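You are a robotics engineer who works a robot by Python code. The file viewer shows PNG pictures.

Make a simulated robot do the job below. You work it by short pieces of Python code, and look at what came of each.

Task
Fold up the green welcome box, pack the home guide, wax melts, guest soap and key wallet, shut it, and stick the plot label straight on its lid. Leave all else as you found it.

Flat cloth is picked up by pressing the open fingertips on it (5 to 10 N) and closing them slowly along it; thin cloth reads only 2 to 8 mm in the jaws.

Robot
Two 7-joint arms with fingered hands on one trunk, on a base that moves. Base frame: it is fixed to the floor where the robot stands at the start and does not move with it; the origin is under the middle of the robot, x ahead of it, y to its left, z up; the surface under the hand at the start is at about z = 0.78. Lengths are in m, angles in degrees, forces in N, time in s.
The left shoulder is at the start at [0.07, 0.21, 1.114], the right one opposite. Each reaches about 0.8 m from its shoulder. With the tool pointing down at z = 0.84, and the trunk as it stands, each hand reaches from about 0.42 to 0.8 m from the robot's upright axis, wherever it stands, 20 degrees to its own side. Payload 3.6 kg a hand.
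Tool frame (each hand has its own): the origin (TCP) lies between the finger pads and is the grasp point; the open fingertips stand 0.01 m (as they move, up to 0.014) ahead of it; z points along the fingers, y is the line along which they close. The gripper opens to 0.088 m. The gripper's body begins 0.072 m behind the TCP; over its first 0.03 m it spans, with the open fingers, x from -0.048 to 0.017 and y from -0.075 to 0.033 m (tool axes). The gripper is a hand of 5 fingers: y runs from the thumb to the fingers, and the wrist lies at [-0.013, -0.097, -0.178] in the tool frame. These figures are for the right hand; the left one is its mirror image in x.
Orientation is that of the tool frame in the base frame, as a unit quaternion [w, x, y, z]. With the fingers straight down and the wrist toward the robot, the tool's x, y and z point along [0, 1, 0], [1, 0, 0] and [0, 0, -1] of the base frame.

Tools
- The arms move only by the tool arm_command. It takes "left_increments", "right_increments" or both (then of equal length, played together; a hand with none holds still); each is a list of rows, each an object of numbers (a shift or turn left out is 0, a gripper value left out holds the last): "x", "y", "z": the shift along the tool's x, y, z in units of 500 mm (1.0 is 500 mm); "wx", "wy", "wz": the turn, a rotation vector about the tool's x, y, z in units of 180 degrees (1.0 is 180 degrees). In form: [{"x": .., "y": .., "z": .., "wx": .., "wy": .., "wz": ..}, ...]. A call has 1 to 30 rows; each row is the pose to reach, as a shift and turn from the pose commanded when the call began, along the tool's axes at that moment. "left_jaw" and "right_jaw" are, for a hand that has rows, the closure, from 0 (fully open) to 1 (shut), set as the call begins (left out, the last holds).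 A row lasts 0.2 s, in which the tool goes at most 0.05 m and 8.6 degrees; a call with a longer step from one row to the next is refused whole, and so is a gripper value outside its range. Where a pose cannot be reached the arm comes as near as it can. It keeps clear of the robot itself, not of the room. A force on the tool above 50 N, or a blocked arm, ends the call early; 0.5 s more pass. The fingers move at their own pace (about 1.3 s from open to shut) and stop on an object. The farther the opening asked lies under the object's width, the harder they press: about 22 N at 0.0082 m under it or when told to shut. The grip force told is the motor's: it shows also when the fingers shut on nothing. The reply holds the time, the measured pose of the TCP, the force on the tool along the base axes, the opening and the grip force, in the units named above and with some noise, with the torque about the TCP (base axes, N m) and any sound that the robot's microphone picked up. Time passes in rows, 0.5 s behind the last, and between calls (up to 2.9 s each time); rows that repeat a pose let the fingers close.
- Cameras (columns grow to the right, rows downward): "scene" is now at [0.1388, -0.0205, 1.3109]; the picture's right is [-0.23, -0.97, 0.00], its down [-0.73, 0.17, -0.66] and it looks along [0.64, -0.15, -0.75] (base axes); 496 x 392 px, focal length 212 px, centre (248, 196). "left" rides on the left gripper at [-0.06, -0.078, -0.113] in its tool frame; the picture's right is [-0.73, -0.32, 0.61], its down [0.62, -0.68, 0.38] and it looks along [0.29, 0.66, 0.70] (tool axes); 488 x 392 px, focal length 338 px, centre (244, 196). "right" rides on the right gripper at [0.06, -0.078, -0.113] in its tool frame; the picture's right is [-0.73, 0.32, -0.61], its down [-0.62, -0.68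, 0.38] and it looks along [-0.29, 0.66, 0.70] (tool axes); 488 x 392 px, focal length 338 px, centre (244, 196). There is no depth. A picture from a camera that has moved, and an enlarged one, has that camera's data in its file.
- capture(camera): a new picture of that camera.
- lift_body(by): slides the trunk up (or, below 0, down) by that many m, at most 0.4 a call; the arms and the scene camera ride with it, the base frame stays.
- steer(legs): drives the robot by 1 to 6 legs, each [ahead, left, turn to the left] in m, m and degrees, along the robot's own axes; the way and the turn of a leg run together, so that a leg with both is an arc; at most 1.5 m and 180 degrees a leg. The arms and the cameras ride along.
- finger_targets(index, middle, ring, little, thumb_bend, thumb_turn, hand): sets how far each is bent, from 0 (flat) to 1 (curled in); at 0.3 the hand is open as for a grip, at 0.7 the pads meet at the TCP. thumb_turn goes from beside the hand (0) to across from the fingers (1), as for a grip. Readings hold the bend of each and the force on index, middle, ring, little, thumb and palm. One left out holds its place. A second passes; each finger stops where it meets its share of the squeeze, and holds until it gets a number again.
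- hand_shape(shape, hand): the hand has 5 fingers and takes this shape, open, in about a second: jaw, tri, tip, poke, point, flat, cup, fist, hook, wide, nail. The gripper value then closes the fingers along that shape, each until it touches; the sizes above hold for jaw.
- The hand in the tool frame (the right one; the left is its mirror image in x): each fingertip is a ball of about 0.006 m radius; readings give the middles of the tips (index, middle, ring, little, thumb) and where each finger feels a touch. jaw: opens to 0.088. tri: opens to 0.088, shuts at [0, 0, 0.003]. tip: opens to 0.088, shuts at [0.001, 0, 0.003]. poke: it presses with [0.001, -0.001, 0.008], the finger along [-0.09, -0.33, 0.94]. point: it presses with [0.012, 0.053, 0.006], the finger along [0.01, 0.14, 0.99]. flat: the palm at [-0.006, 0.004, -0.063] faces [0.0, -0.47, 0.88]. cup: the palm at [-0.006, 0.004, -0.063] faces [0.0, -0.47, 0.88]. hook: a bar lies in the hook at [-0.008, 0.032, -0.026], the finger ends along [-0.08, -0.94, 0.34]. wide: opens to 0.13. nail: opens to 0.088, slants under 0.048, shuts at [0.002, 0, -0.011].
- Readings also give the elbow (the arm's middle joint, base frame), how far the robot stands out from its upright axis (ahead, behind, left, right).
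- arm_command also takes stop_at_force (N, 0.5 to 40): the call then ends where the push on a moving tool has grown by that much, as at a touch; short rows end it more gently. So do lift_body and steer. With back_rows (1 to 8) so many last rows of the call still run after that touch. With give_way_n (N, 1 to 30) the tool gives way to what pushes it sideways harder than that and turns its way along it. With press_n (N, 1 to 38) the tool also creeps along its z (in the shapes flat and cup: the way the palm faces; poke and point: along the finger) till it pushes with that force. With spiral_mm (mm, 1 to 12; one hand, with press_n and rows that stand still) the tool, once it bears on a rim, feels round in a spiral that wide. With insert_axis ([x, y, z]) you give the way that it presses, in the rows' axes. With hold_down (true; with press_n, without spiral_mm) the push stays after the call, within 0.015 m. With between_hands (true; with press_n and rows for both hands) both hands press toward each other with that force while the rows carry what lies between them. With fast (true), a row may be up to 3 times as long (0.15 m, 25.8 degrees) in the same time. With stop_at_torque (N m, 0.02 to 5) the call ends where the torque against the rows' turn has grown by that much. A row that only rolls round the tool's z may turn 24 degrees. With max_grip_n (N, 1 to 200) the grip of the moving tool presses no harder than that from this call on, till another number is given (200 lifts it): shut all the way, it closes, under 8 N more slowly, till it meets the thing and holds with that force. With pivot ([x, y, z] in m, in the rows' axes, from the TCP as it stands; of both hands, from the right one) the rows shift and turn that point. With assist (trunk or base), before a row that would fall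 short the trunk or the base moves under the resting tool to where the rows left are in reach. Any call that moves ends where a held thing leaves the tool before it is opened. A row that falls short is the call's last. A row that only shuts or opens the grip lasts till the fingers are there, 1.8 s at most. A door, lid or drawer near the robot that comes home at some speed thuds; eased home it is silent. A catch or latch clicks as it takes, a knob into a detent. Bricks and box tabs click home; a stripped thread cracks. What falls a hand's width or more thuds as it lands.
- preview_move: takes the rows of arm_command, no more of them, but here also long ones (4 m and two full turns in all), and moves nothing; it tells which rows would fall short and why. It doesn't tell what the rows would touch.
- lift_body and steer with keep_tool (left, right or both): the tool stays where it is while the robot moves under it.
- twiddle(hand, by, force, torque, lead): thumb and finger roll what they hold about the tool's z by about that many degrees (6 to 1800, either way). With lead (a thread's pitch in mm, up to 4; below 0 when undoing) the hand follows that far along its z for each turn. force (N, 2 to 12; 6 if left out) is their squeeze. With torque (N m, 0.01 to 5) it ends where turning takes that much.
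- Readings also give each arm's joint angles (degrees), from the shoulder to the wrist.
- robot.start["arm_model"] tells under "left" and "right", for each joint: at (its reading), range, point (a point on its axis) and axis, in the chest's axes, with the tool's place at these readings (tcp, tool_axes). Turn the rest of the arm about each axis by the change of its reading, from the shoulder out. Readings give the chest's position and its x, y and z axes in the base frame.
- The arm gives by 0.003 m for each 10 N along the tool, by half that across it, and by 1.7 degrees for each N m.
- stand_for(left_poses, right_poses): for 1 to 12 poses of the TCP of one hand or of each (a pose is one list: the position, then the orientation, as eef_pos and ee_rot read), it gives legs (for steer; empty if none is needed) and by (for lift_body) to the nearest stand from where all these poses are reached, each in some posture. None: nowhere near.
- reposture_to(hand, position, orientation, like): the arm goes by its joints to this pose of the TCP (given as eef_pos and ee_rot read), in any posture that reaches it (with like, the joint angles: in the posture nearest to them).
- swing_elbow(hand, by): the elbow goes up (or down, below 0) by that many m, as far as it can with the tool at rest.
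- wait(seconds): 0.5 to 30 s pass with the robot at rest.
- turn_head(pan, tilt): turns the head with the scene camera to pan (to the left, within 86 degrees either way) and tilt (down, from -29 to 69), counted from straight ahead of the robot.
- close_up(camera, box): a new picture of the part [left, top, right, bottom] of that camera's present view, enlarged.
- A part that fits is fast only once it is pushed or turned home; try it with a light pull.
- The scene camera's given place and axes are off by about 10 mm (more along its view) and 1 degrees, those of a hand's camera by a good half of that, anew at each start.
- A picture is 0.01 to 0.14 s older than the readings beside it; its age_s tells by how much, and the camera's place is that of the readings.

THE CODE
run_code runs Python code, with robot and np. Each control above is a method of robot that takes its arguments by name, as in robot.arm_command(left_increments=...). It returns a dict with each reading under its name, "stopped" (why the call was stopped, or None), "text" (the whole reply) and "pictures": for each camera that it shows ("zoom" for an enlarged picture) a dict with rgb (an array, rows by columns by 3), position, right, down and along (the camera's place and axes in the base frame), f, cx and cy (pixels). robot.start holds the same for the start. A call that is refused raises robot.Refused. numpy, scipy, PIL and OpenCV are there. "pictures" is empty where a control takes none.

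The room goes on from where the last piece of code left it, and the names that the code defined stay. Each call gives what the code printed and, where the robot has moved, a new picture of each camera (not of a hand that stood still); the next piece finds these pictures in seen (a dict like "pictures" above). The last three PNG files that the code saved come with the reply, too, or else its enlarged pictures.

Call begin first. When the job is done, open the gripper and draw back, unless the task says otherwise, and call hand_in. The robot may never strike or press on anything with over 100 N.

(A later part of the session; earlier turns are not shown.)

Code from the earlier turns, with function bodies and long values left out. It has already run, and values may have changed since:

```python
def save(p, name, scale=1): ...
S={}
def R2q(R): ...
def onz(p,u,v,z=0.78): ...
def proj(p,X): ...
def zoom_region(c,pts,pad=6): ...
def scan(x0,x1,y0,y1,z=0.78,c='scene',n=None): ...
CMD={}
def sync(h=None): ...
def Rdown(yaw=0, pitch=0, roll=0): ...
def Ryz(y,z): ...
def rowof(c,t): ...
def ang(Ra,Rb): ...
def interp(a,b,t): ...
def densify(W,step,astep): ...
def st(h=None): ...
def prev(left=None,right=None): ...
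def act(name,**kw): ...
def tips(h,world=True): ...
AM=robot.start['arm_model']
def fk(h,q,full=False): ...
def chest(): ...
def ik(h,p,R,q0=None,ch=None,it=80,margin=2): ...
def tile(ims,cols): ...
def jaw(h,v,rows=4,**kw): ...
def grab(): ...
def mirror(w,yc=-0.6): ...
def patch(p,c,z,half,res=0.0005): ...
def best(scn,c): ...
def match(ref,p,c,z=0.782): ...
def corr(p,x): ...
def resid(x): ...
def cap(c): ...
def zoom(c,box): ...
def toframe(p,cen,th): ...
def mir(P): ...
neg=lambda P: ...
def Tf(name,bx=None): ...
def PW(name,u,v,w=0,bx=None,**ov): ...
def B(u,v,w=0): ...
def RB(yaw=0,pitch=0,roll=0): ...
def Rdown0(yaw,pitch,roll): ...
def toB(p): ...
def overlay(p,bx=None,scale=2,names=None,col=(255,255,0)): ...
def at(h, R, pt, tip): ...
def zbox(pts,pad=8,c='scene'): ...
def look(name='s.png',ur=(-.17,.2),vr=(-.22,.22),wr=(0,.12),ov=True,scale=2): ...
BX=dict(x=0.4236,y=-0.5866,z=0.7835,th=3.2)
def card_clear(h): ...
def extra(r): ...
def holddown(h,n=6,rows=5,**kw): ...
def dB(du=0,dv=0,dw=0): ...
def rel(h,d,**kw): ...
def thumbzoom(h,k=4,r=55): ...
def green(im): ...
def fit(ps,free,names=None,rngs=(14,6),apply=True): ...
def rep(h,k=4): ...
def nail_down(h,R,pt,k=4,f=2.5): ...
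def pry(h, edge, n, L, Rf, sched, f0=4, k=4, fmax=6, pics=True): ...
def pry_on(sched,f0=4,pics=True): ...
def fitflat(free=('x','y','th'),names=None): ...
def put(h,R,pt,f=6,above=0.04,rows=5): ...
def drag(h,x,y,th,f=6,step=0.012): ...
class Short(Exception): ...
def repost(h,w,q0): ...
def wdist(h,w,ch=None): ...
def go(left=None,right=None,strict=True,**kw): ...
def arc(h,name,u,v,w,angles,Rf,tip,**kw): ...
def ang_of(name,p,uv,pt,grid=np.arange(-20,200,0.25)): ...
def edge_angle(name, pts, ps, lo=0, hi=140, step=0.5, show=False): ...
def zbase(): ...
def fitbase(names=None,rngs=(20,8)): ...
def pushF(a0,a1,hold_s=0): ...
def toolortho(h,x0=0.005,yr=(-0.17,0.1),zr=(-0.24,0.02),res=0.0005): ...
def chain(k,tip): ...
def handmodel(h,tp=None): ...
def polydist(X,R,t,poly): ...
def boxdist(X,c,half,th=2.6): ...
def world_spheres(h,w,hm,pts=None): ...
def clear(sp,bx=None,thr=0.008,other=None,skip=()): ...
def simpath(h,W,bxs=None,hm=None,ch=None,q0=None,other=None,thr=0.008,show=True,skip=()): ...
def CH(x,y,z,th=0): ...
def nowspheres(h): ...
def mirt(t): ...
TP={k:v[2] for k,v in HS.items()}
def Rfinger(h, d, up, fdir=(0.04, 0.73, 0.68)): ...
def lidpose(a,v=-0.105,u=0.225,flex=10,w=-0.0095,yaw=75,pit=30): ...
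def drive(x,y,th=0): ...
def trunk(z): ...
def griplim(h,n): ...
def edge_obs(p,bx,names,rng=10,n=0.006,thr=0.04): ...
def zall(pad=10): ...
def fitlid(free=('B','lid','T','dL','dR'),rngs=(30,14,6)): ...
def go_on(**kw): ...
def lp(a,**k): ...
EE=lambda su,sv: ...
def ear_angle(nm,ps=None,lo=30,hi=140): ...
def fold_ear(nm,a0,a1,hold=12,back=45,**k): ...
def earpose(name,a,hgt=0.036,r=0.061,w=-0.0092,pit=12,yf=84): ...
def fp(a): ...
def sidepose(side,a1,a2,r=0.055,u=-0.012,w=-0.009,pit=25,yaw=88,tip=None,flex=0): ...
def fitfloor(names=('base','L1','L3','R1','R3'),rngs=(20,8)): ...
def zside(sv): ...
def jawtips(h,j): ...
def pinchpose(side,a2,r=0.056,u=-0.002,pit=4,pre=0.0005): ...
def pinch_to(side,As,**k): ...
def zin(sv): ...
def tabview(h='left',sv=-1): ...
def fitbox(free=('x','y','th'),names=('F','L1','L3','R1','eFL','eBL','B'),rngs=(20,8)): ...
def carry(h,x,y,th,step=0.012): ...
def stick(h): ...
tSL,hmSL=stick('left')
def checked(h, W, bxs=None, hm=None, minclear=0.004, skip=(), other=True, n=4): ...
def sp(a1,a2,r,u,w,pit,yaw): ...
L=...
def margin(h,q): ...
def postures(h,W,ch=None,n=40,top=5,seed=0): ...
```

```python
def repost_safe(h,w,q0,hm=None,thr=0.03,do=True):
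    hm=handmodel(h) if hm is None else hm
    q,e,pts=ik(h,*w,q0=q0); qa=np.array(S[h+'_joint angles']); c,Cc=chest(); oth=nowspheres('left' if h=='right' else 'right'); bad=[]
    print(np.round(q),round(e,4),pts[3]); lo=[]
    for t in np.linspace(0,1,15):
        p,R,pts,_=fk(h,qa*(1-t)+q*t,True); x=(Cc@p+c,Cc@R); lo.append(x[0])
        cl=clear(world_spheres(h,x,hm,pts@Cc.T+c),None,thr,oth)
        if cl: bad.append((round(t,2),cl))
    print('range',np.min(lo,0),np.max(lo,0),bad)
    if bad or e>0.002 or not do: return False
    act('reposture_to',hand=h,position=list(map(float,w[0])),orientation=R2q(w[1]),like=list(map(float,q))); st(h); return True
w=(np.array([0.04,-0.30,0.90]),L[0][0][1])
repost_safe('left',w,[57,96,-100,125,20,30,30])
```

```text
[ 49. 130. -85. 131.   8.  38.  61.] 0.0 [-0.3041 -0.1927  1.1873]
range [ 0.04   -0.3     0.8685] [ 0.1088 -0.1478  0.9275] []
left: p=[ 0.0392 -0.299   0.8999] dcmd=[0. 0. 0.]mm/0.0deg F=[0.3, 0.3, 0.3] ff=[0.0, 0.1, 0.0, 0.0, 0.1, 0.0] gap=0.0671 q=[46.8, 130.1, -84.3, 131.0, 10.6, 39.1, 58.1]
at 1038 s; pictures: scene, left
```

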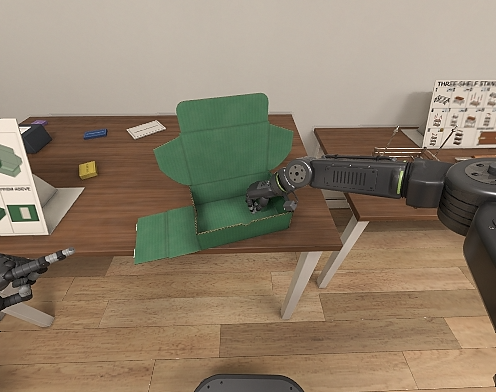

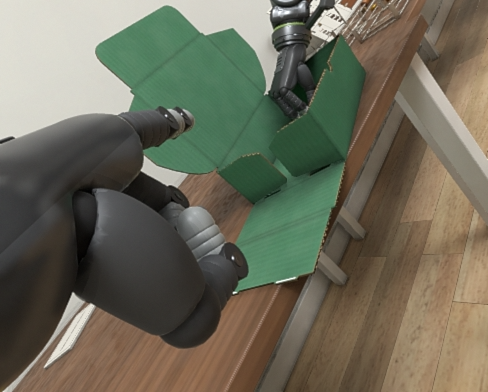

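```python
simpath('left',[l[0] for l in L[1:]],[l[1] for l in L[1:]],hmSL,other=nowspheres('right'),thr=0.012)
go_on(left=[(L[1][0][0]+[-0.02,0,0.05],L[1][0][1]),L[1][0]],step=0.02); go_on(left=L[2][0],step=0.008); rep('left',0)
for l in L[3:]:
    go_on(left=l[0],step=0.008,quiet=True); print(l[1]['L1'],S['left_joint angles'],end=' '); rep('left',0)
    BX.update(L1=l[1]['L1'],L2=2,L3=2)
    if np.linalg.norm(S['left_ft_force'])>7: break
save(overlay(zside(1)),'s.png')
```

```text
0 [  62   96 -119  107   29   35   25] e=0 
1 [  64   90 -118  107   33   28   24] e=0 L3/index1:4
2 [  67   95 -115  112   23   25   35] e=0 L3/index1:-7 L3/indextip:0
3 [  65   95 -104  111    1   29   59] e=0 L3/index2:-2 L3/indextip:0
4 [ 67  91 -94 106 -18  38  81] e=0 L3/index2:1 L3/indextip:0
5 [ 70  85 -89 100 -29  47  92] e=0 L3/index2:2 L3/indextip:0
6 [ 75  81 -87 101 -36  50 101] e=0 L3/index2:4 L3/indextip:0
7 [ 80  75 -87 105 -48  47 118] e=0 L3/index2:6 L3/indextip:0
left: p=[ 0.0824 -0.299   0.7062] dcmd=[-0.1127 -0.3997 -0.5422]mm/0.3deg F=[-0.6, 0.5, -0.2] ff=[0.0, 0.0, 0.0, 0.0, 0.1, 0.0] gap=0.0671 q=[59.1, 96.4, -116.4, 107.3, 29.0, 35.2, 24.8]
left: p=[ 0.1249 -0.3317  0.7076] dcmd=[ 0.3913 -2.0943  0.8578]mm/0.2deg F=[0.4, -0.2, -0.2] ff=[0.0, 0.0, 0.1, 0.0, 0.1, 0.1] gap=0.067 q=[60.7, 90.7, -113.6, 108.4, 33.1, 27.8, 24.1]
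[-0.0598  0.2663 -0.0208] F [0.4, -0.2, -0.2] ff [0.0, 0.0, 0.1, 0.0, 0.1, 0.1] other [0.1, -0.9, 18.8]
5 [61.3, 95.1, -109.2, 113.1, 24.3, 24.7, 34.2] [-0.056   0.2653  0.014 ] F [0.4, -0.6, -1.3] ff [0.5, 0.1, 0.0, 0.1, 0.1, 0.1] other [-0.5, -0.5, 19.1]
20 [59.2, 95.4, -97.6, 111.1, 1.4, 29.0, 59.4] [-0.0434  0.2614  0.0364] F [-0.9, 1.5, -1.0] ff [0.8, 0.0, 0.1, 0.0, 0.1, 0.0] other [0.1, -1.5, 18.6]
35 [60.6, 91.7, -87.7, 106.8, -18.6, 37.5, 81.6] [-0.0221  0.2414  0.0856] F [-0.5, 0.6, -1.1] ff [1.0, 0.1, 0.1, 0.1, 0.1, 0.1] other [0.5, -0.7, 17.7]
50 [64.0, 84.7, -82.2, 100.7, -29.8, 47.6, 92.9] [-0.0134  0.2231  0.0934] F [0.1, 1.1, 0.0] ff [0.8, 0.1, 0.1, 0.0, 0.1, 0.0] other [-0.9, -1.5, 18.3]
65 [68.4, 80.8, -80.3, 101.4, -37.4, 50.6, 102.5] [-0.0146  0.1935  0.1149] F [-1.4, 0.7, -0.3] ff [0.9, 0.1, 0.0, 0.1, 0.0, 0.1] other [-0.9, -1.3, 18.3]
88 [74.0, 74.9, -80.6, 105.6, -50.2, 48.2, 119.8] [-0.0048  0.1367  0.1359] F [-0.2, 0.8, 0.2] ff [0.6, 0.0, 0.1, 0.0, 0.0, 0.1] other [-0.2, -1.4, 18.2]
at 1055 s; pictures: scene, left, s.png
```

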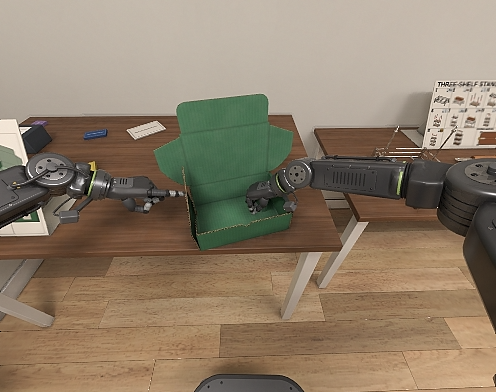

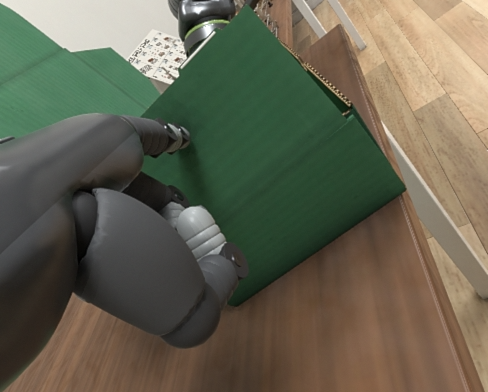

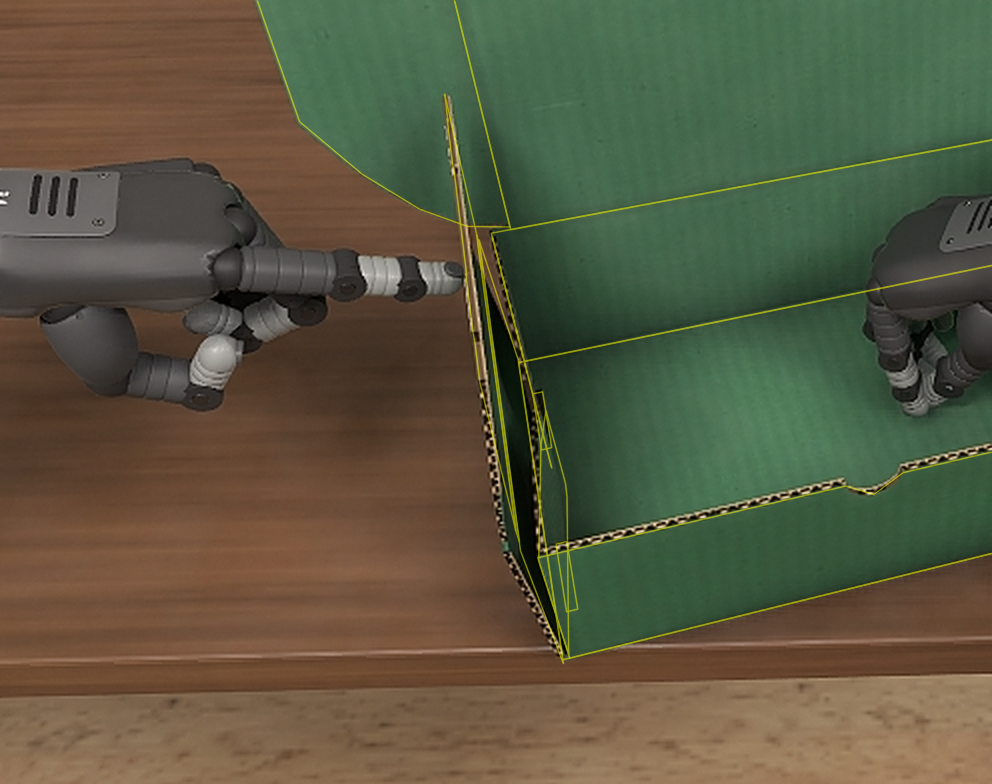

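```python
Lr=[sidepose('L',90,a2,pit=pit,yaw=88,r=0.058) for a2,pit in[(15,16),(30,12),(45,8),(60,2),(75,-5),(90,-12)]]
res=simpath('left',[l[0] for l in Lr],[l[1] for l in Lr],hmSL,other=nowspheres('right'),thr=0.004)
PP=[pinchpose('L',a2,pit=p_) for a2,p_ in[(104,4),(140,4),(175,4),(180,16),(180,-13)]]
simpath('left',[l[0] for l in PP],[l[1] for l in PP],handmodel('left',jawtips('left',0.8)),q0=res[-1][0],other=nowspheres('right'),thr=0.02,skip=('L1','L2','L3','eFL','eBL'))
for l in Lr:
    go_on(left=l[0],step=0.006,astep=4,quiet=True); print(l[1]['L2']*2,end=' '); rep('left',0); BX.update(l[1])
    if np.linalg.norm(S['left_ft_force'])>8: raise Short('force')
save(overlay(zside(1)),'held.png')
act('wait',seconds=20)
W=[sidepose('L',a1,a2,pit=pit,yaw=88,r=0.058)[0] for a1,a2,pit in[(88,75,-8),(82,62,-2),(74,52,3),(62,42,8)]]
go_on(left=W,step=0.008,quiet=True); rep('left',0)
go_on(left=(CMD['left'][0]+dB(0,0.025,0.03),None),quiet=True); print(card_clear('left'))
BX.update(L1=69,L2=31,L3=31)
act('hand_shape',shape='jaw',hand='left')
save(overlay(zside(1)),'s.png')
```

```text
0 [ 76  72 -81 106 -55  49 126] e=0 L3/indextip:0
1 [ 79  69 -83 106 -61  50 133] e=0 L3/indextip:0
2 [ 82  66 -84 106 -66  52 139] e=0 L3/indextip:0
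3 [ 85  62 -87 106 -72  56 146] e=0 L3/indextip:0
4 [ 88  58 -89 104 -77  61 152] e=0 L3/indextip:0
5 [ 90  53 -91 103 -80  66 157] e=0 L3/indextip:0
0 [ 82  54 -87 104 -76  51 149] e=0 
1 [ 79  55 -89 103 -77  47 146] e=0 
2 [ 76  56 -89 102 -76  46 143] e=0 base/indextip:18 base/middletip:18 base/thumbtip:17 table/thumbtip:18
3 [ 67  60 -83 102 -62  39 126] e=0 base/indextip:17 base/middletip:17 base/thumbtip:12 table/thumb2:20 table/thumbtip:12
4 [ 85  48 -96 100 -85  59 157] e=0 base/indextip:16 base/middle2:19 base/middletip:16 base/ringtip:19 table/indextip:19 table/middletip:19
15.0 [-0.0046  0.1144  0.152 ] F [-0.2, 0.9, -0.3] ff [0.7, 0.0, 0.1, 0.0, 0.1, 0.0] other [-0.3, -1.1, 18.6]
30.0 [-0.0058  0.1006  0.1445] F [-0.9, 0.5, -0.4] ff [1.1, 0.0, 0.0, 0.1, 0.1, 0.0] other [-0.6, -0.2, 18.1]
45.0 [-0.0082  0.0906  0.1282] F [-0.4, 1.0, 1.0] ff [1.8, 0.1, 0.1, 0.1, 0.0, 0.0] other [-0.5, -0.8, 18.8]
60.0 [-0.0098  0.0775  0.1174] F [-1.3, 0.0, 3.2] ff [2.4, 0.0, 0.0, 0.1, 0.1, 0.0] other [-0.1, -1.2, 16.8]
75.0 [-0.0164  0.0656  0.1091] F [0.5, 1.9, 1.2] ff [1.9, 0.0, 0.2, 0.0, 0.0, 0.0] other [-0.1, -0.9, 18.0]
90.0 [-0.0158  0.059   0.0931] F [1.2, -0.7, 2.3] ff [2.1, 0.0, 0.1, 0.1, 0.0, 0.1] other [-0.8, 0.3, 18.3]
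[-0.0103  0.1588  0.1333] F [-0.6, 0.2, 0.2] ff [0.1, 0.0, 0.0, 0.1, 0.0, 0.1] other [-0.3, -0.8, 17.7]
0.2359845137548253
at 1089 s; pictures: scene, left, held.png, s.png
```

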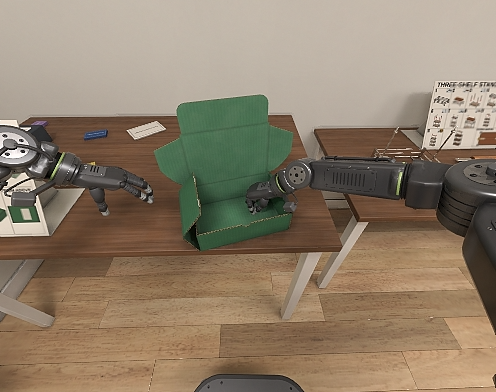

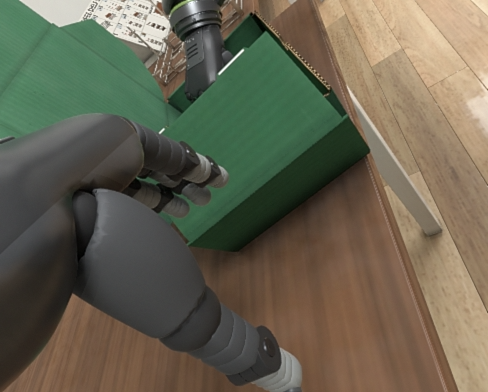

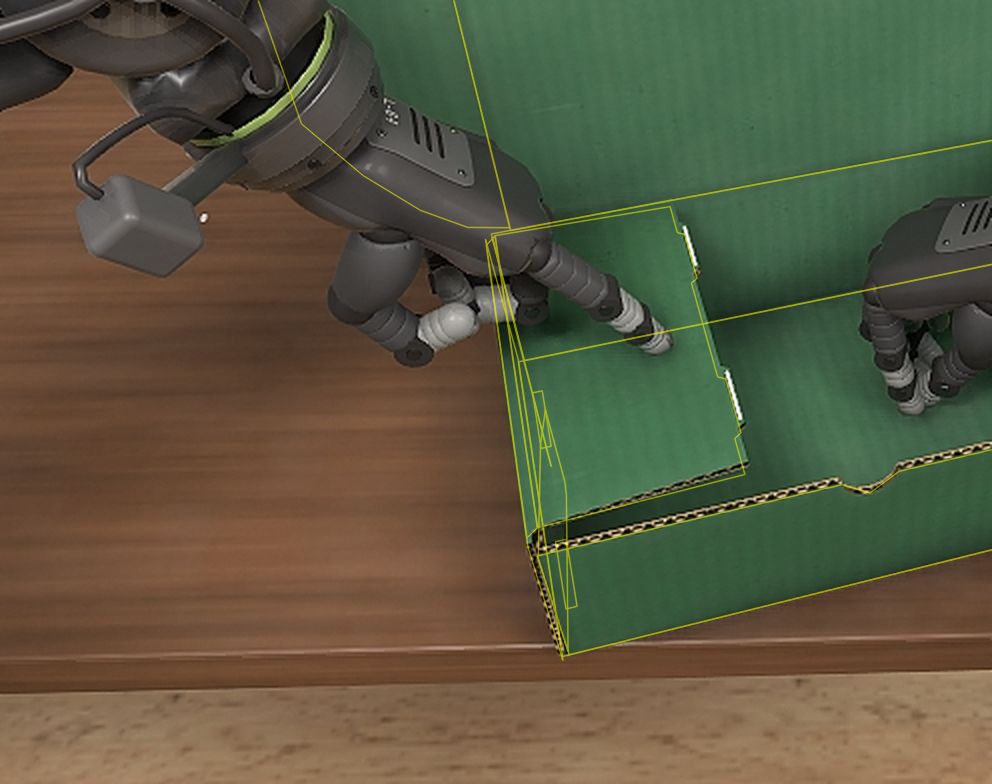

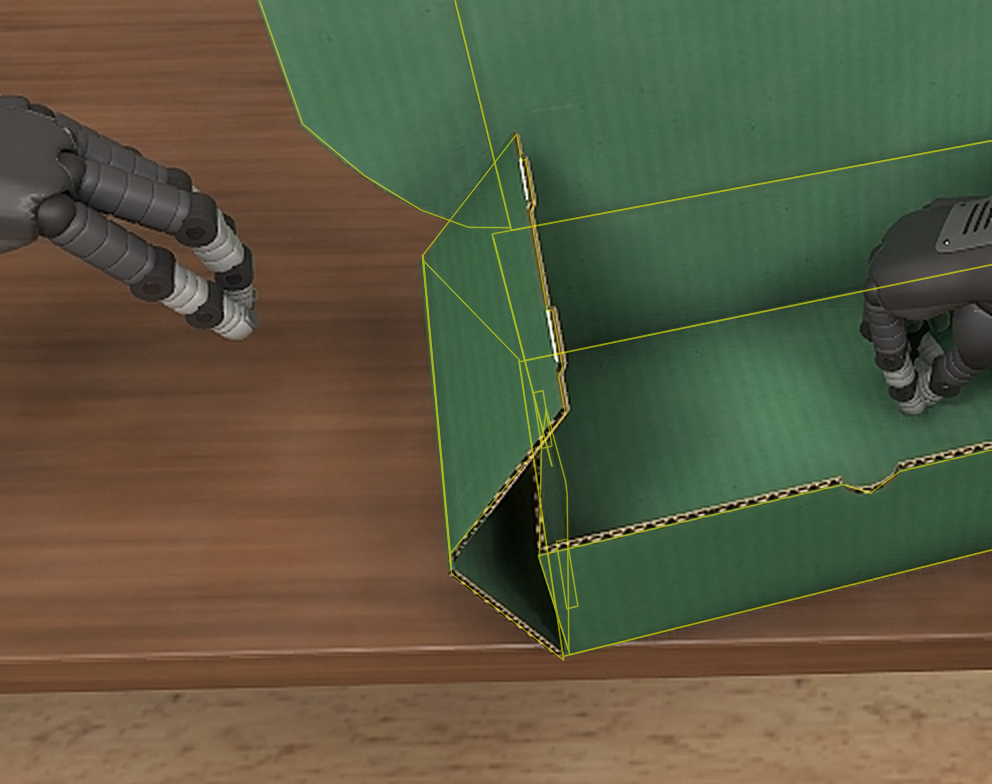

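```python
tJ=mirt(TP['jaw'])[1]
L=[sidepose('L',a1,a2,pit=pit,yaw=90,r=0.06,u=-0.002,tip=tJ,w=-0.008) for a1,a2,pit in[(62,52,0),(69,62,0),(80,68,0),(90,76,0),(90,90,2)]]
go_on(left=[(L[0][0][0]+dB(0,0.01,0.01),L[0][0][1])],step=0.02,quiet=True)
go_on(left=[l[0] for l in L],step=0.007,quiet=True); rep('left',1)
pinch_to('L',[104,118,130,140,150,160],r=0.059)
save(overlay(zside(1)),'s.png'); save(overlay(tabview('right',1),scale=1.5,names=['base']),'t.png')
```

```text
[-0.0021  0.0587  0.0908] F [0.5, 1.4, 1.2] ff [0.0, 0.8, 0.0, 0.0, 0.0, 0.1] other [-0.9, 0.4, 16.9]
104 0.31 gap 0.0619 thumb [-0.012   0.1342  0.0701] [-0.0034  0.0599  0.0768] F [-0.8, 0.8, 1.5] ff [0.0, 1.4, 0.0, 0.1, 0.1, 0.0] other [-1.2, -0.2, 17.0]
118 0.34 gap 0.0551 thumb [-0.0109  0.1322  0.0567] [-0.0023  0.0657  0.0614] F [-0.8, 1.5, 2.1] ff [0.0, 1.3, 0.0, 0.0, 1.0, 0.1] other [-0.1, 0.3, 18.2]
130 0.4 gap 0.0516 thumb [-0.0111  0.1325  0.0479] [-0.0008  0.0686  0.0527] F [-0.1, 1.5, 2.2] ff [0.4, 0.1, 1.3, 0.0, 0.9, 0.0] other [0.6, -0.1, 16.9]
140 0.47000000000000003 gap 0.0433 thumb [-0.0107  0.1334  0.0373] [-0.0026  0.0761  0.0411] F [0.1, 2.0, 4.3] ff [0.5, 1.1, 0.4, 0.1, 2.2, 0.0] other [-0.9, 0.2, 17.9]
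150 0.55 gap 0.0385 thumb [-0.0111  0.1321  0.0323] [-0.0027  0.0816  0.0357] F [-0.4, 1.3, 3.3] ff [0.6, 0.5, 0.9, 0.1, 1.6, 0.1] other [-0.7, 0.6, 17.8]
160 0.65 gap 0.0286 thumb [-0.0114  0.133   0.0266] [-0.0011  0.0925  0.0308] F [-0.6, 0.8, 2.3] ff [0.6, 0.4, 0.4, 0.0, 1.8, 0.1] other [-0.8, 0.4, 18.3]
at 1104 s; pictures: scene, left, s.png, t.png
```

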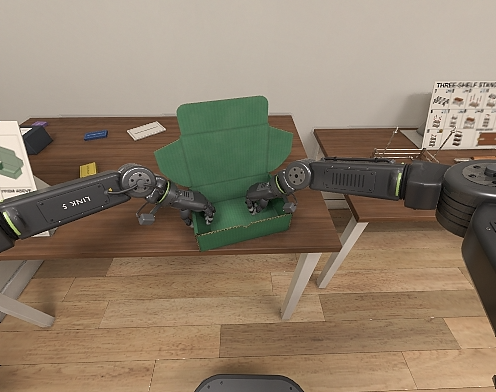

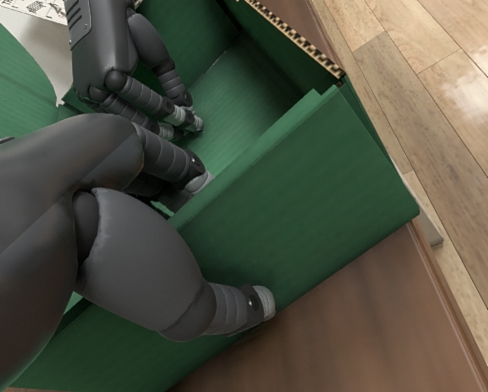

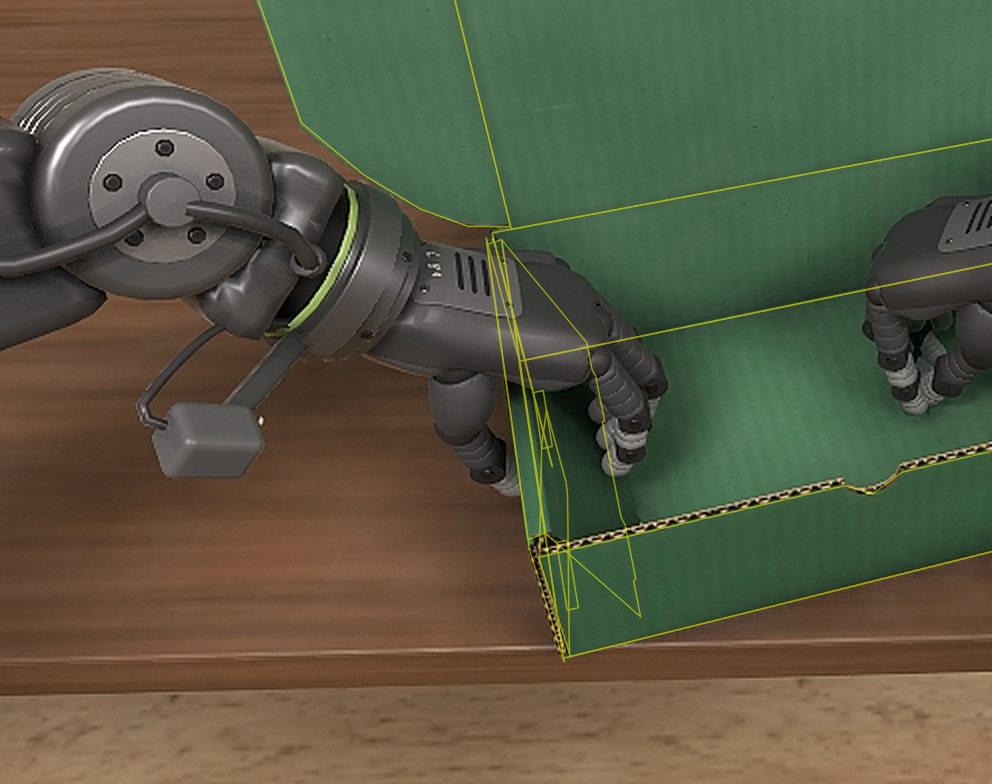

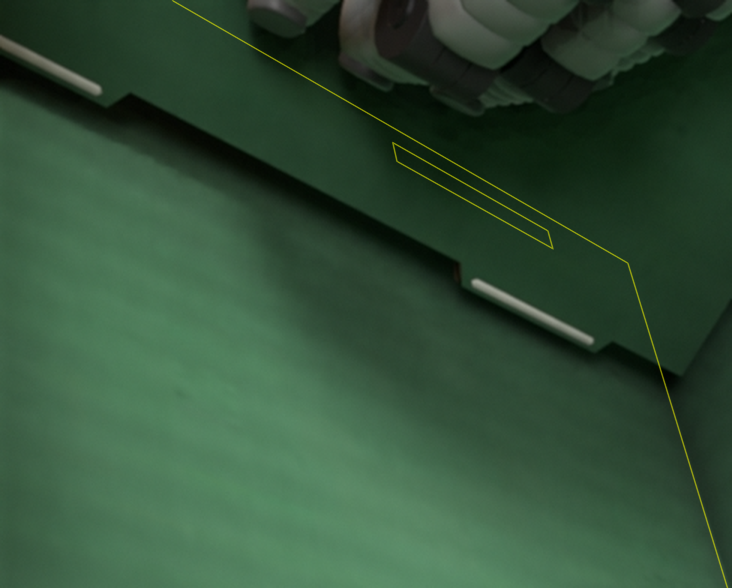

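```python
ims=[]; Rb=Tf('base')[0]
def Fb(h): return np.array(S[h+'_ft_force'])@Tf('base')[0]
pit=4; jprev=0.65; heard=False
for j,pit in((0.73,4),(0.80,5),(0.87,6),(0.93,8),(1.0,10)):
    F=Fb('left'); dv=0.044*(j-jprev)*(1 if j<0.82 else 0.6)+np.clip(F[1]*0.0004,-0.001,0.001); jprev=j
    r=go_on(left=(CMD['left'][0]+dB(0,dv,np.clip(F[2]*0.0004,-0.001,0.002)),RB(-90,pit)),left_jaw=j,step=0.002,hold=5,quiet=True)
    print(j,S['left_finger_gap'],S['left_grip_force'],Fb('left'),end=' '); rep('left',1)
    ims.append(overlay(tabview('right',1),scale=1,names=['base']))
    if 'click' in r['text']: break
act('wait',seconds=4); print(S['left_finger_gap']); ims.append(overlay(tabview('right',1),scale=1,names=['base']))
save(tile(ims,3),'t.png')
```

```text
0.73 0.0252 8.0 [-1.0512  0.324   0.3   ] [-0.0019  0.0961  0.0278] F [-1.1, 0.0, 0.3] ff [1.6, 1.1, 0.6, 0.1, 2.8, 0.0] other [0.6, 0.3, 17.5]
0.8 0.0202 7.6 [ 1.7325 -5.2429  2.8   ] [-0.002   0.0993  0.0268] F [3.2, -4.5, 2.8] ff [4.3, 3.2, 2.0, 0.7, 5.3, 0.1] other [-1.4, 1.3, 17.5]
0.87 0.0172 15.4 [ 0.1302 -4.3305 -0.1   ] [-0.0029  0.1016  0.0284] F [1.4, -4.1, -0.1] ff [7.8, 4.6, 2.5, 1.2, 12.5, 0.0] other [-1.7, 0.9, 17.8]
0.93 0.015 21.7 [-0.9426 -3.058   0.9   ] [-0.0036  0.1048  0.0278] F [0.0, -3.2, 0.9] ff [11.0, 5.9, 2.1, 2.4, 18.4, 0.0] other [-0.7, 0.7, 17.8]
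1.0 0.0137 21.7 [-2.5586 -0.1531 -0.2   ] [-0.0019  0.1072  0.0285] F [-2.4, -0.9, -0.2] ff [9.8, 4.9, 1.4, 1.8, 17.8, 0.0] other [-0.8, 0.4, 18.2]
0.0124
at 1116 s; pictures: scene, left, t.png
```

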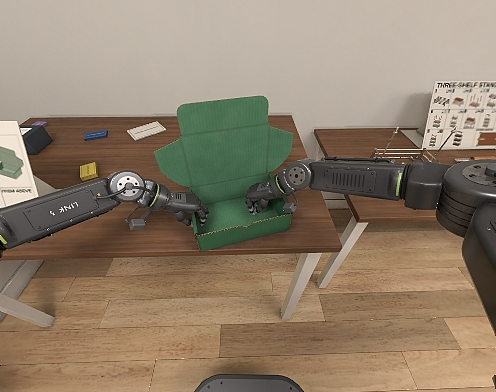

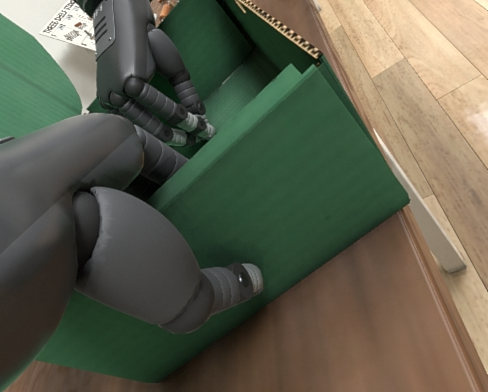

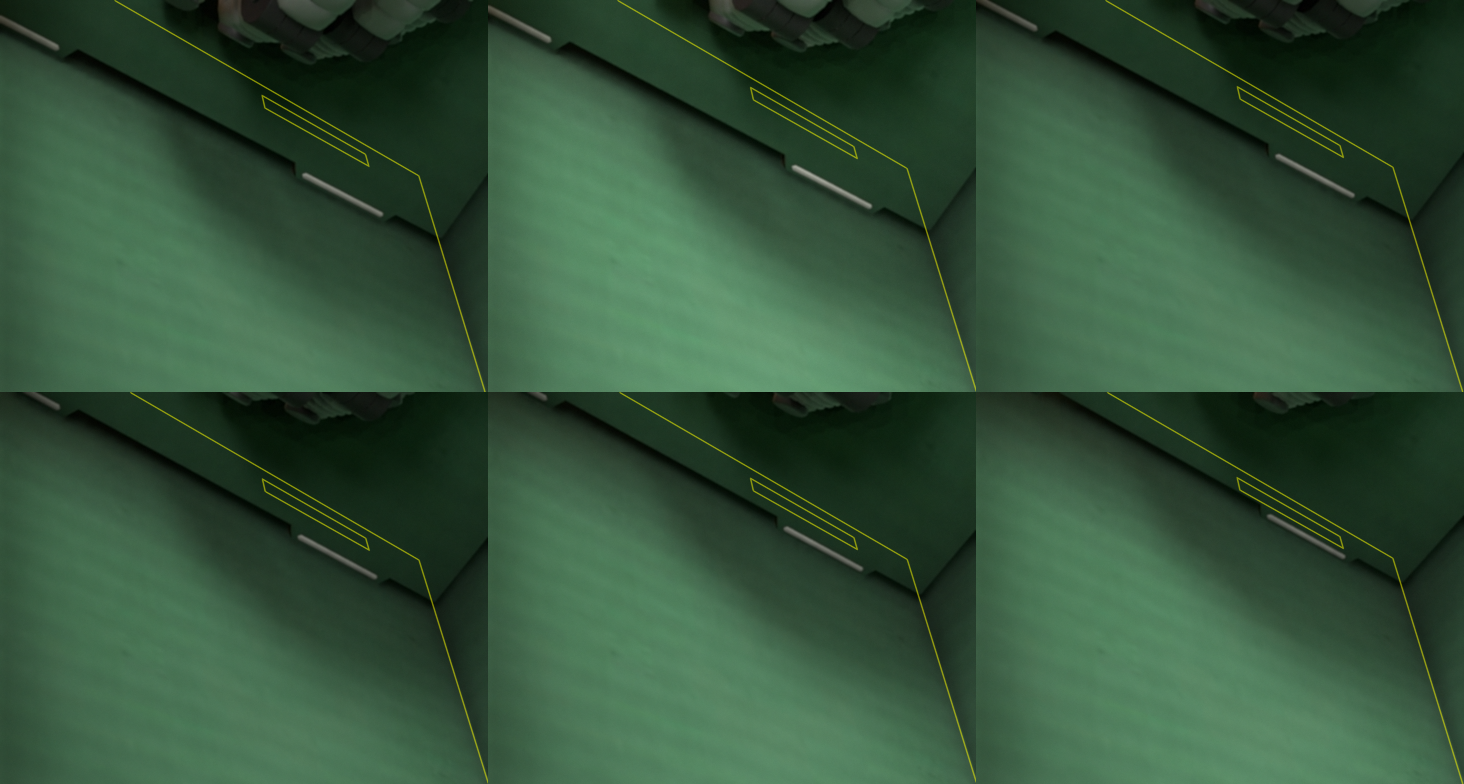

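```python
r=act('wait',seconds=2)
print(r['text'] if isinstance(r,dict) and 'text' in r else r)
import inspect
print(BX)
tabview('right',1)
```

```text
clock: 1118.1
left_eef_pos: [0.251, -0.5068, 0.8135]
left_ee_rot: [0.084, 0.986, 0.146, 0.011]
left_ft_force: [0.1, 0.9, -0.4]
left_mean force: [-0.83, 0.66, 0.1]
left_wrist_torque: [0.07, -0.01, -0.12]
left_finger_gap: 0.0116
left_grip_force: 22.3
left_shape: jaw
left_bend: [0.69, 0.66, 0.67, 0.68, 0.62, 1.0]
left_finger forces: [8.0, 2.4, 2.9, 2.1, 16.7, 0.0]
left_fingertips: [[-0.0053, 0.009, 0.0023], [0.0086, 0.0103, 0.0031], [0.0219, 0.0101, -0.0005], [0.0358, 0.0104, -0.0096], [0.0, -0.0113, 0.0012]]
left_touch: [[-0.0053, 0.0063, 0.0021], [0.0087, 0.005, 0.0034], [0.0221, 0.0066, -0.0006], [0.0357, 0.0062, -0.0093], [0.0002, -0.0071, 0.0024]]
left_joint angles: [70.6, 58.7, -84.0, 103.0, -71.3, 43.3, 135.9]
left_elbow: [0.001, -0.2009, 1.0202]
right_eef_pos: [0.3138, -0.665, 0.7906]
right_ee_rot: [0.005, 0.154, 0.987, 0.047]
right_ft_force: [-0.8, -0.1, 18.0]
right_mean force: [-0.8, -0.2, 18.02]
right_still pressing with: 18
right_wrist_torque: [0.04, 0.09, 0.01]
right_finger_gap: 0.0
right_grip_force: 10.0
right_shape: jaw
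right_bend: [0.71, 0.72, 0.71, 0.71, 0.72, 1.0]
right_finger forces: [0.1, 0.1, 0.1, 0.0, 0.0, 0.1]
right_fingertips: [[0.0061, 0.0018, 0.0024], [-0.0092, 0.0009, 0.0029], [-0.0233, 0.0021, 0.0007], [-0.0363, 0.0045, -0.0098], [-0.0013, -0.0008, 0.0005]]
right_joint angles: [88.6, 27.6, -109.7, 83.2, 113.6, -30.5, -31.8]
right_elbow: [0.1101, -0.9893, 1.0635]
trunk travel left (down, up): [-0.61, 0.33]
robot x, y, heading: [-0.2431, -0.6618, -0.1]
stands out: [0.61, 0.267, 0.526, 0.402]
chest position: [-0.2411, -0.6598, 1.0773]
chest axes: [[1.0, 0.0012, -0.0009], [-0.0012, 1.0, -0.0009], [0.0009, 0.0009, 1.0]]
head pan, tilt: [0.0, 45.0]
stops so far: 1
{'x': 0.29657493518614153, 'y': -0.6192033112773605, 'z': 0.7835, 'th': 17.130948088842224, 'F': 85.73028363611225, 'B': 86.4189180574816, 'lid': -0.6605398013822008, 'dR': 10.788096234705032, 'T': 0, 'dL': -1.7917749410843005, 'eBR': 90, 'eFR': 90, 'R1': 90, 'R2': 90, 'R3': 90, 'eBL': 94.0, 'eFL': 97.5, 'L1': 90, 'L2': 80.0, 'L3': 80.0}
at 1118 s; pictures: scene, 1019_zoom.png
```

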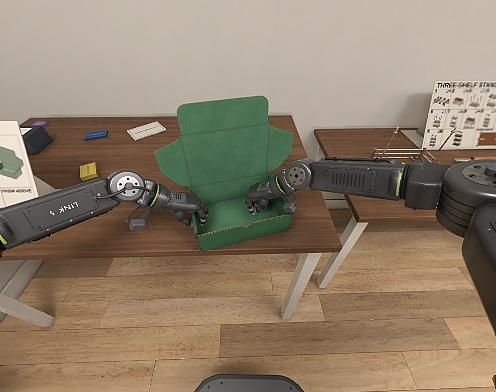

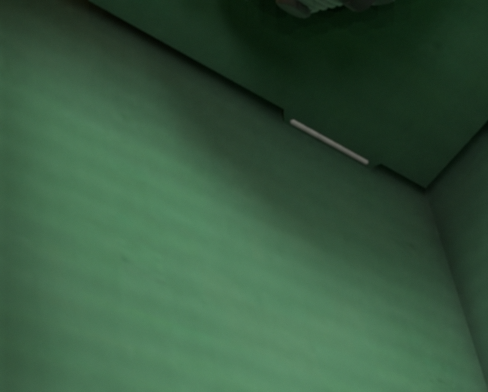

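```python
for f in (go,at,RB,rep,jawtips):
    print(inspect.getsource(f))
print(np.round([toB(t) for t in tips('left')],4))
print(Fb('left'), CMD['left'] if 'left' in CMD else CMD)
print(toB(CMD['left'][0]))
```

```text
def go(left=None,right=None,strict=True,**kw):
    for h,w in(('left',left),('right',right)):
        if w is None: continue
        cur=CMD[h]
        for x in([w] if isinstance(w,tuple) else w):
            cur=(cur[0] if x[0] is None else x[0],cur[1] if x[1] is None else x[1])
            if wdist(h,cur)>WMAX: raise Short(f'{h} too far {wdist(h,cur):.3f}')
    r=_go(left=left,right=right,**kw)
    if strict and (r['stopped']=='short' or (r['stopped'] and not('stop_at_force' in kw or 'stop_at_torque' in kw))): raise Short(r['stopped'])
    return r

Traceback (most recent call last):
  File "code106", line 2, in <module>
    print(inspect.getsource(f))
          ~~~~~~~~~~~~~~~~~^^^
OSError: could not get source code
at 1118 s; pictures: none, as the robot has not moved
```

```python
import os
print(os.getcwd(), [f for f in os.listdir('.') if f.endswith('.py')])
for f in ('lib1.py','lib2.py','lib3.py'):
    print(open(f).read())
print(np.round([toB(t) for t in tips('left')],4))
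print(Fb('left'))
print(toB(CMD['left'][0]))
```

```text
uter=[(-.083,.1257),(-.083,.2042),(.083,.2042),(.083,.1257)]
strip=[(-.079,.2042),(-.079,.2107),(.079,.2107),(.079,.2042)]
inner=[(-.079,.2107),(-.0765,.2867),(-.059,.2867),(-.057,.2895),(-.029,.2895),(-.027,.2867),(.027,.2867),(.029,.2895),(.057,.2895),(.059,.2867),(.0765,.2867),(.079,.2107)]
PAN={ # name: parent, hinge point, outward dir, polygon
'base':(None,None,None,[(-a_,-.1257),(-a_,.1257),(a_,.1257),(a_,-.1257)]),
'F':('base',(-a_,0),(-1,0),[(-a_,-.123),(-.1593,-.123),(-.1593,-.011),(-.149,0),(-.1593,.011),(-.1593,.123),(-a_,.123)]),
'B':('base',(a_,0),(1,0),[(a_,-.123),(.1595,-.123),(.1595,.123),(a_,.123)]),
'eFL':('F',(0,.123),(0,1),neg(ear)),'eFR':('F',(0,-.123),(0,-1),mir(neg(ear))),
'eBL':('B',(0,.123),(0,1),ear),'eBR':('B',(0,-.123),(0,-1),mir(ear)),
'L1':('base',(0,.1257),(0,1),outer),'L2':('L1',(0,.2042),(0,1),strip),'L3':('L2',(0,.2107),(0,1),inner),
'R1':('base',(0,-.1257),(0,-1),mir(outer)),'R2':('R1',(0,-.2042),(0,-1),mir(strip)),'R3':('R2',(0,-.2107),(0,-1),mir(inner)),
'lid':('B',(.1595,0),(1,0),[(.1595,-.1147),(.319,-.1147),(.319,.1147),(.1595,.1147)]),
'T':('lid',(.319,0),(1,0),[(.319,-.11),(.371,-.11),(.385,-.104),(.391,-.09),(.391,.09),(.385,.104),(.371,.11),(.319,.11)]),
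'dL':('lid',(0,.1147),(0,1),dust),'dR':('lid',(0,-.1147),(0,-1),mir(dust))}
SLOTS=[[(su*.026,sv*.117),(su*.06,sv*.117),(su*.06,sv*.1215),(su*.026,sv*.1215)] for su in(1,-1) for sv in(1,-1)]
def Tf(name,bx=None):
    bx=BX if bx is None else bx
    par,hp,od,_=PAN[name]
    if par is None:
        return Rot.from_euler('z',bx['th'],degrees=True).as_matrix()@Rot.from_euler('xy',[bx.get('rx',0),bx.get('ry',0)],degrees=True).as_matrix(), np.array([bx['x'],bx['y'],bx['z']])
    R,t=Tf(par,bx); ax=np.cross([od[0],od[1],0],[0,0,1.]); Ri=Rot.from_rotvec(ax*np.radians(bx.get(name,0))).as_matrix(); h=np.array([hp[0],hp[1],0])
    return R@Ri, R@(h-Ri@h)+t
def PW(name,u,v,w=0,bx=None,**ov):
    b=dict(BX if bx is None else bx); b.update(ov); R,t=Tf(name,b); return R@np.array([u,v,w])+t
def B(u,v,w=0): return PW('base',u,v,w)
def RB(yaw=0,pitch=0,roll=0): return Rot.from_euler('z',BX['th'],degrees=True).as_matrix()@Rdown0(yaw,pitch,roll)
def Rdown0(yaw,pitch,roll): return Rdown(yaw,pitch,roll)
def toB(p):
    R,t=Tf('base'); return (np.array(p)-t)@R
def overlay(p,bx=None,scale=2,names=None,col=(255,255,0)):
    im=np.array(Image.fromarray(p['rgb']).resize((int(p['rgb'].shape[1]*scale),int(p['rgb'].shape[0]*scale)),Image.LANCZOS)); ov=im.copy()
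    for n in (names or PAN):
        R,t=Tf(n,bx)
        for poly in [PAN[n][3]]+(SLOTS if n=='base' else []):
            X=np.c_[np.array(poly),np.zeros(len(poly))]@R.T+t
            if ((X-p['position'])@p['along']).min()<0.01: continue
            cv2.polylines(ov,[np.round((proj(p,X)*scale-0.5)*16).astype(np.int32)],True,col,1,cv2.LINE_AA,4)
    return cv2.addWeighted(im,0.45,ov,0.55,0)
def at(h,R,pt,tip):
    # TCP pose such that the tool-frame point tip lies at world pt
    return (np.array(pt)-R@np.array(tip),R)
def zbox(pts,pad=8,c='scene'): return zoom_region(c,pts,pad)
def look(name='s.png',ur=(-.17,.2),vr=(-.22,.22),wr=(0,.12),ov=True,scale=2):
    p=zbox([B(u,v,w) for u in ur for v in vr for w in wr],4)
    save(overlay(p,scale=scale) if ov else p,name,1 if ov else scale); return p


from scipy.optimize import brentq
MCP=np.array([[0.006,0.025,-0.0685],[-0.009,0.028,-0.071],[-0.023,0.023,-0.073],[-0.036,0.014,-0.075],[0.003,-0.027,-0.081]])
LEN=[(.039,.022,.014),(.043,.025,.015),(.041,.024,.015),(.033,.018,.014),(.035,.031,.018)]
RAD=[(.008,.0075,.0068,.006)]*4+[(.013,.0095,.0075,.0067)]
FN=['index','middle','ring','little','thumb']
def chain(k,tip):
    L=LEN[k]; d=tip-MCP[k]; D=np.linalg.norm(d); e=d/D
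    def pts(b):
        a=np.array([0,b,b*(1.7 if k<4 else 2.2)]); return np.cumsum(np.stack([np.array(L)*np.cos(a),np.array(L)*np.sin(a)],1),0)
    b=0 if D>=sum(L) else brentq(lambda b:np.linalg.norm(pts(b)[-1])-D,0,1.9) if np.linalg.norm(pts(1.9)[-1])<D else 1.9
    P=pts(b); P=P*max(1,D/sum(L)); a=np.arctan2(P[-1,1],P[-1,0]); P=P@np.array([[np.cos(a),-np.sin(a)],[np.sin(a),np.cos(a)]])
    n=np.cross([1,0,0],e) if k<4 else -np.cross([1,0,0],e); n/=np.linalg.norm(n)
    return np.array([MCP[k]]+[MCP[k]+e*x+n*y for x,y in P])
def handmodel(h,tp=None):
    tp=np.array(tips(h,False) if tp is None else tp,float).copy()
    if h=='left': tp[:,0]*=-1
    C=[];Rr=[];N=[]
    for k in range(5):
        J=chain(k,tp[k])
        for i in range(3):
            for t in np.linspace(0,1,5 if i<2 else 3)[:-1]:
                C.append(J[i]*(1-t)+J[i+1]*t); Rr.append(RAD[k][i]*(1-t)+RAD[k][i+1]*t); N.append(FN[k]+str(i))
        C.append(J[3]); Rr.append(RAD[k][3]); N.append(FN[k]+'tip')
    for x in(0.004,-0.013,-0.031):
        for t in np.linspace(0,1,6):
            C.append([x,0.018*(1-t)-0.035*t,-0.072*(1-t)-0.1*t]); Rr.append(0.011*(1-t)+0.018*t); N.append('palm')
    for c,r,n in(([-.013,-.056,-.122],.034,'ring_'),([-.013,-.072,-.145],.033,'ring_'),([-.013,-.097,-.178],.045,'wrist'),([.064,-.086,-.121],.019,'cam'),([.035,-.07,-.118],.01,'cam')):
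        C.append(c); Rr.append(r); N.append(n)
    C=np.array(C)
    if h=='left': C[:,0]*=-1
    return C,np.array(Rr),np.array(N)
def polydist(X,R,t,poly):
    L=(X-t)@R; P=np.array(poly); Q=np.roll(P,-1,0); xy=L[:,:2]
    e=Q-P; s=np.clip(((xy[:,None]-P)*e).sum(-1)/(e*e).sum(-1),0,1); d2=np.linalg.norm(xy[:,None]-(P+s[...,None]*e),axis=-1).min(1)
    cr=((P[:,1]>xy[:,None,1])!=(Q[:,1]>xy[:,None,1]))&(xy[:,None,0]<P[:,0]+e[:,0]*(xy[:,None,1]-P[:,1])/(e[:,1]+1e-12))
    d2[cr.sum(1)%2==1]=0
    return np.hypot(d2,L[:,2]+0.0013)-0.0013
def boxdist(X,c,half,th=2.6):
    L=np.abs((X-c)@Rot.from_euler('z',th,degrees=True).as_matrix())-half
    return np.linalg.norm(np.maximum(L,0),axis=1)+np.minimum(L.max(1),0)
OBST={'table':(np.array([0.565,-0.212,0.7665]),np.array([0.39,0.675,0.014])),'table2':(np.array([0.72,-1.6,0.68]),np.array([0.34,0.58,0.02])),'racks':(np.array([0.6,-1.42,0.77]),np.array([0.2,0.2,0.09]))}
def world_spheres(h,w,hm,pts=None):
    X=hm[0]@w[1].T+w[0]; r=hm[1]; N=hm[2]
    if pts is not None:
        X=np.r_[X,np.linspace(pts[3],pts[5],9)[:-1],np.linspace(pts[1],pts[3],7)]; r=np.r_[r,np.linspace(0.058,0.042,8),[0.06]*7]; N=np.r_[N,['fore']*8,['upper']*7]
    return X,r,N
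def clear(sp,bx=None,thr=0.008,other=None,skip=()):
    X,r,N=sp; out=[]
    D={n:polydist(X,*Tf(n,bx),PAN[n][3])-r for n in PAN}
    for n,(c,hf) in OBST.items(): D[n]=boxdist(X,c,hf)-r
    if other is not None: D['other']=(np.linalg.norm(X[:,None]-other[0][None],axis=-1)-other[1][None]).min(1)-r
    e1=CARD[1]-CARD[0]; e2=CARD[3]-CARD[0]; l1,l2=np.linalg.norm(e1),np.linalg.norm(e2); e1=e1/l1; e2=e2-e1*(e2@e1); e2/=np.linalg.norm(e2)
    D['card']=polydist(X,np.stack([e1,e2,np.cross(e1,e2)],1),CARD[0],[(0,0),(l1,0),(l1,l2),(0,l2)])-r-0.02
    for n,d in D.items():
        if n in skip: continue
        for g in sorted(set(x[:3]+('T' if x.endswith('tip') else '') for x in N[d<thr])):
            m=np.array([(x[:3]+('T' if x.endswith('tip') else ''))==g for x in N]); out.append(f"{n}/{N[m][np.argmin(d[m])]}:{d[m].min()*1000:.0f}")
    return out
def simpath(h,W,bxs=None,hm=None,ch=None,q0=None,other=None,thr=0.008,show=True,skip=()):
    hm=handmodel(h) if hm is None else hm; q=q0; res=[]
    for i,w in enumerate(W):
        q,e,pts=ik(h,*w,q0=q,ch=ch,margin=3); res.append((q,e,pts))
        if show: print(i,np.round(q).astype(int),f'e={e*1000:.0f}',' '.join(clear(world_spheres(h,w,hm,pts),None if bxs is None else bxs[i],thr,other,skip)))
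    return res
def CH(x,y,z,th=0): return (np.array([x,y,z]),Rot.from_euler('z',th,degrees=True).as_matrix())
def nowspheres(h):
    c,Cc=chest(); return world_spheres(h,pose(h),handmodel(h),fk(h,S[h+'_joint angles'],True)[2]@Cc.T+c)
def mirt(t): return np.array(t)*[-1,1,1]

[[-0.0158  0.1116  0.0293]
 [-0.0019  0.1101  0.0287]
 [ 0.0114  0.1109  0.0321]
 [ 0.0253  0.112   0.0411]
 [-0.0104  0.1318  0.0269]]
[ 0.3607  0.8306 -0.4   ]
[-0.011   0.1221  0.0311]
at 1118 s; pictures: none, as the robot has not moved
```

```python
def lstep(pit,dv=0,dw=0,hold=3,**kw):
    p=CMD['left'][0]+dB(0,dv,dw)
    r=go_on(left=(p,RB(-90,pit)),step=0.003,hold=hold,quiet=True,**kw)
    print(pit,'gap',S['left_finger_gap'],'F',np.round(Fb('left'),1),'ff',S['left_finger forces'],'tcp',np.round(toB(S['left_eef_pos']),4),'q',S['left_joint angles'], 'Rf',S['right_ft_force'])
    if 'sound' in r['text'] or 'click' in r['text']: print([l for l in r['text'].split('\n') if 'sound' in l or 'click' in l])
    return r
lstep(13,0.001); lstep(16,0.001,hold=8)
tabview('right',1)
```

```text
13 gap 0.011 F [-0.3  3.8 -1. ] ff [7.0, 1.0, 2.3, 3.1, 16.5, 0.0] tcp [-0.0112  0.1222  0.0291] q [68.3, 59.9, -82.5, 103.0, -68.1, 41.4, 131.8] Rf [-0.2, -0.8, 17.4]
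16 gap 0.011 F [ 0.2 -1.1 -0.4] ff [7.3, 2.1, 2.2, 6.9, 17.2, 0.1] tcp [-0.011   0.1225  0.0291] q [66.3, 60.5, -80.9, 102.5, -64.5, 40.5, 127.8] Rf [-1.7, 0.7, 18.8]
at 1122 s; pictures: scene, left, 1024_zoom.png
```

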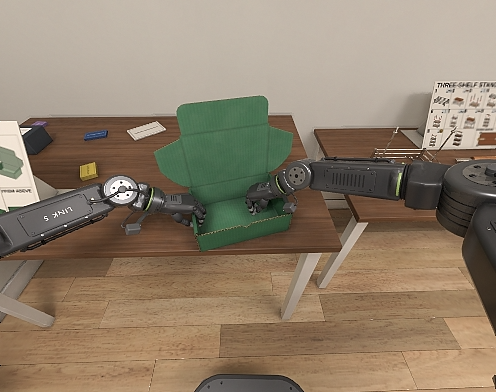

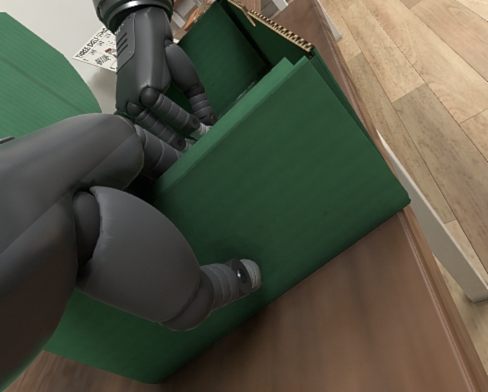

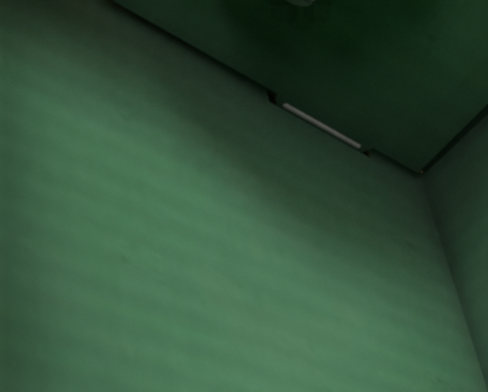

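```python
p=cap('right'); 
save(overlay(p,dict(BX,L1=90,L2=90,L3=90),scale=2,names=['base','L3','B']),'a.png',1)
z=tabview('right',1)
save(overlay(z,dict(BX,L1=90,L2=90,L3=90),scale=2,names=['base','L3','B']),'b.png',1)
print(np.round([toB(t) for t in tips('left')],4))
```

```text
[[-0.0169  0.1145  0.0293]
 [-0.0027  0.1145  0.0304]
 [ 0.0126  0.115   0.031 ]
 [ 0.0259  0.1153  0.0422]
 [-0.0116  0.1322  0.0256]]
at 1122 s; pictures: a.png, b.png
```

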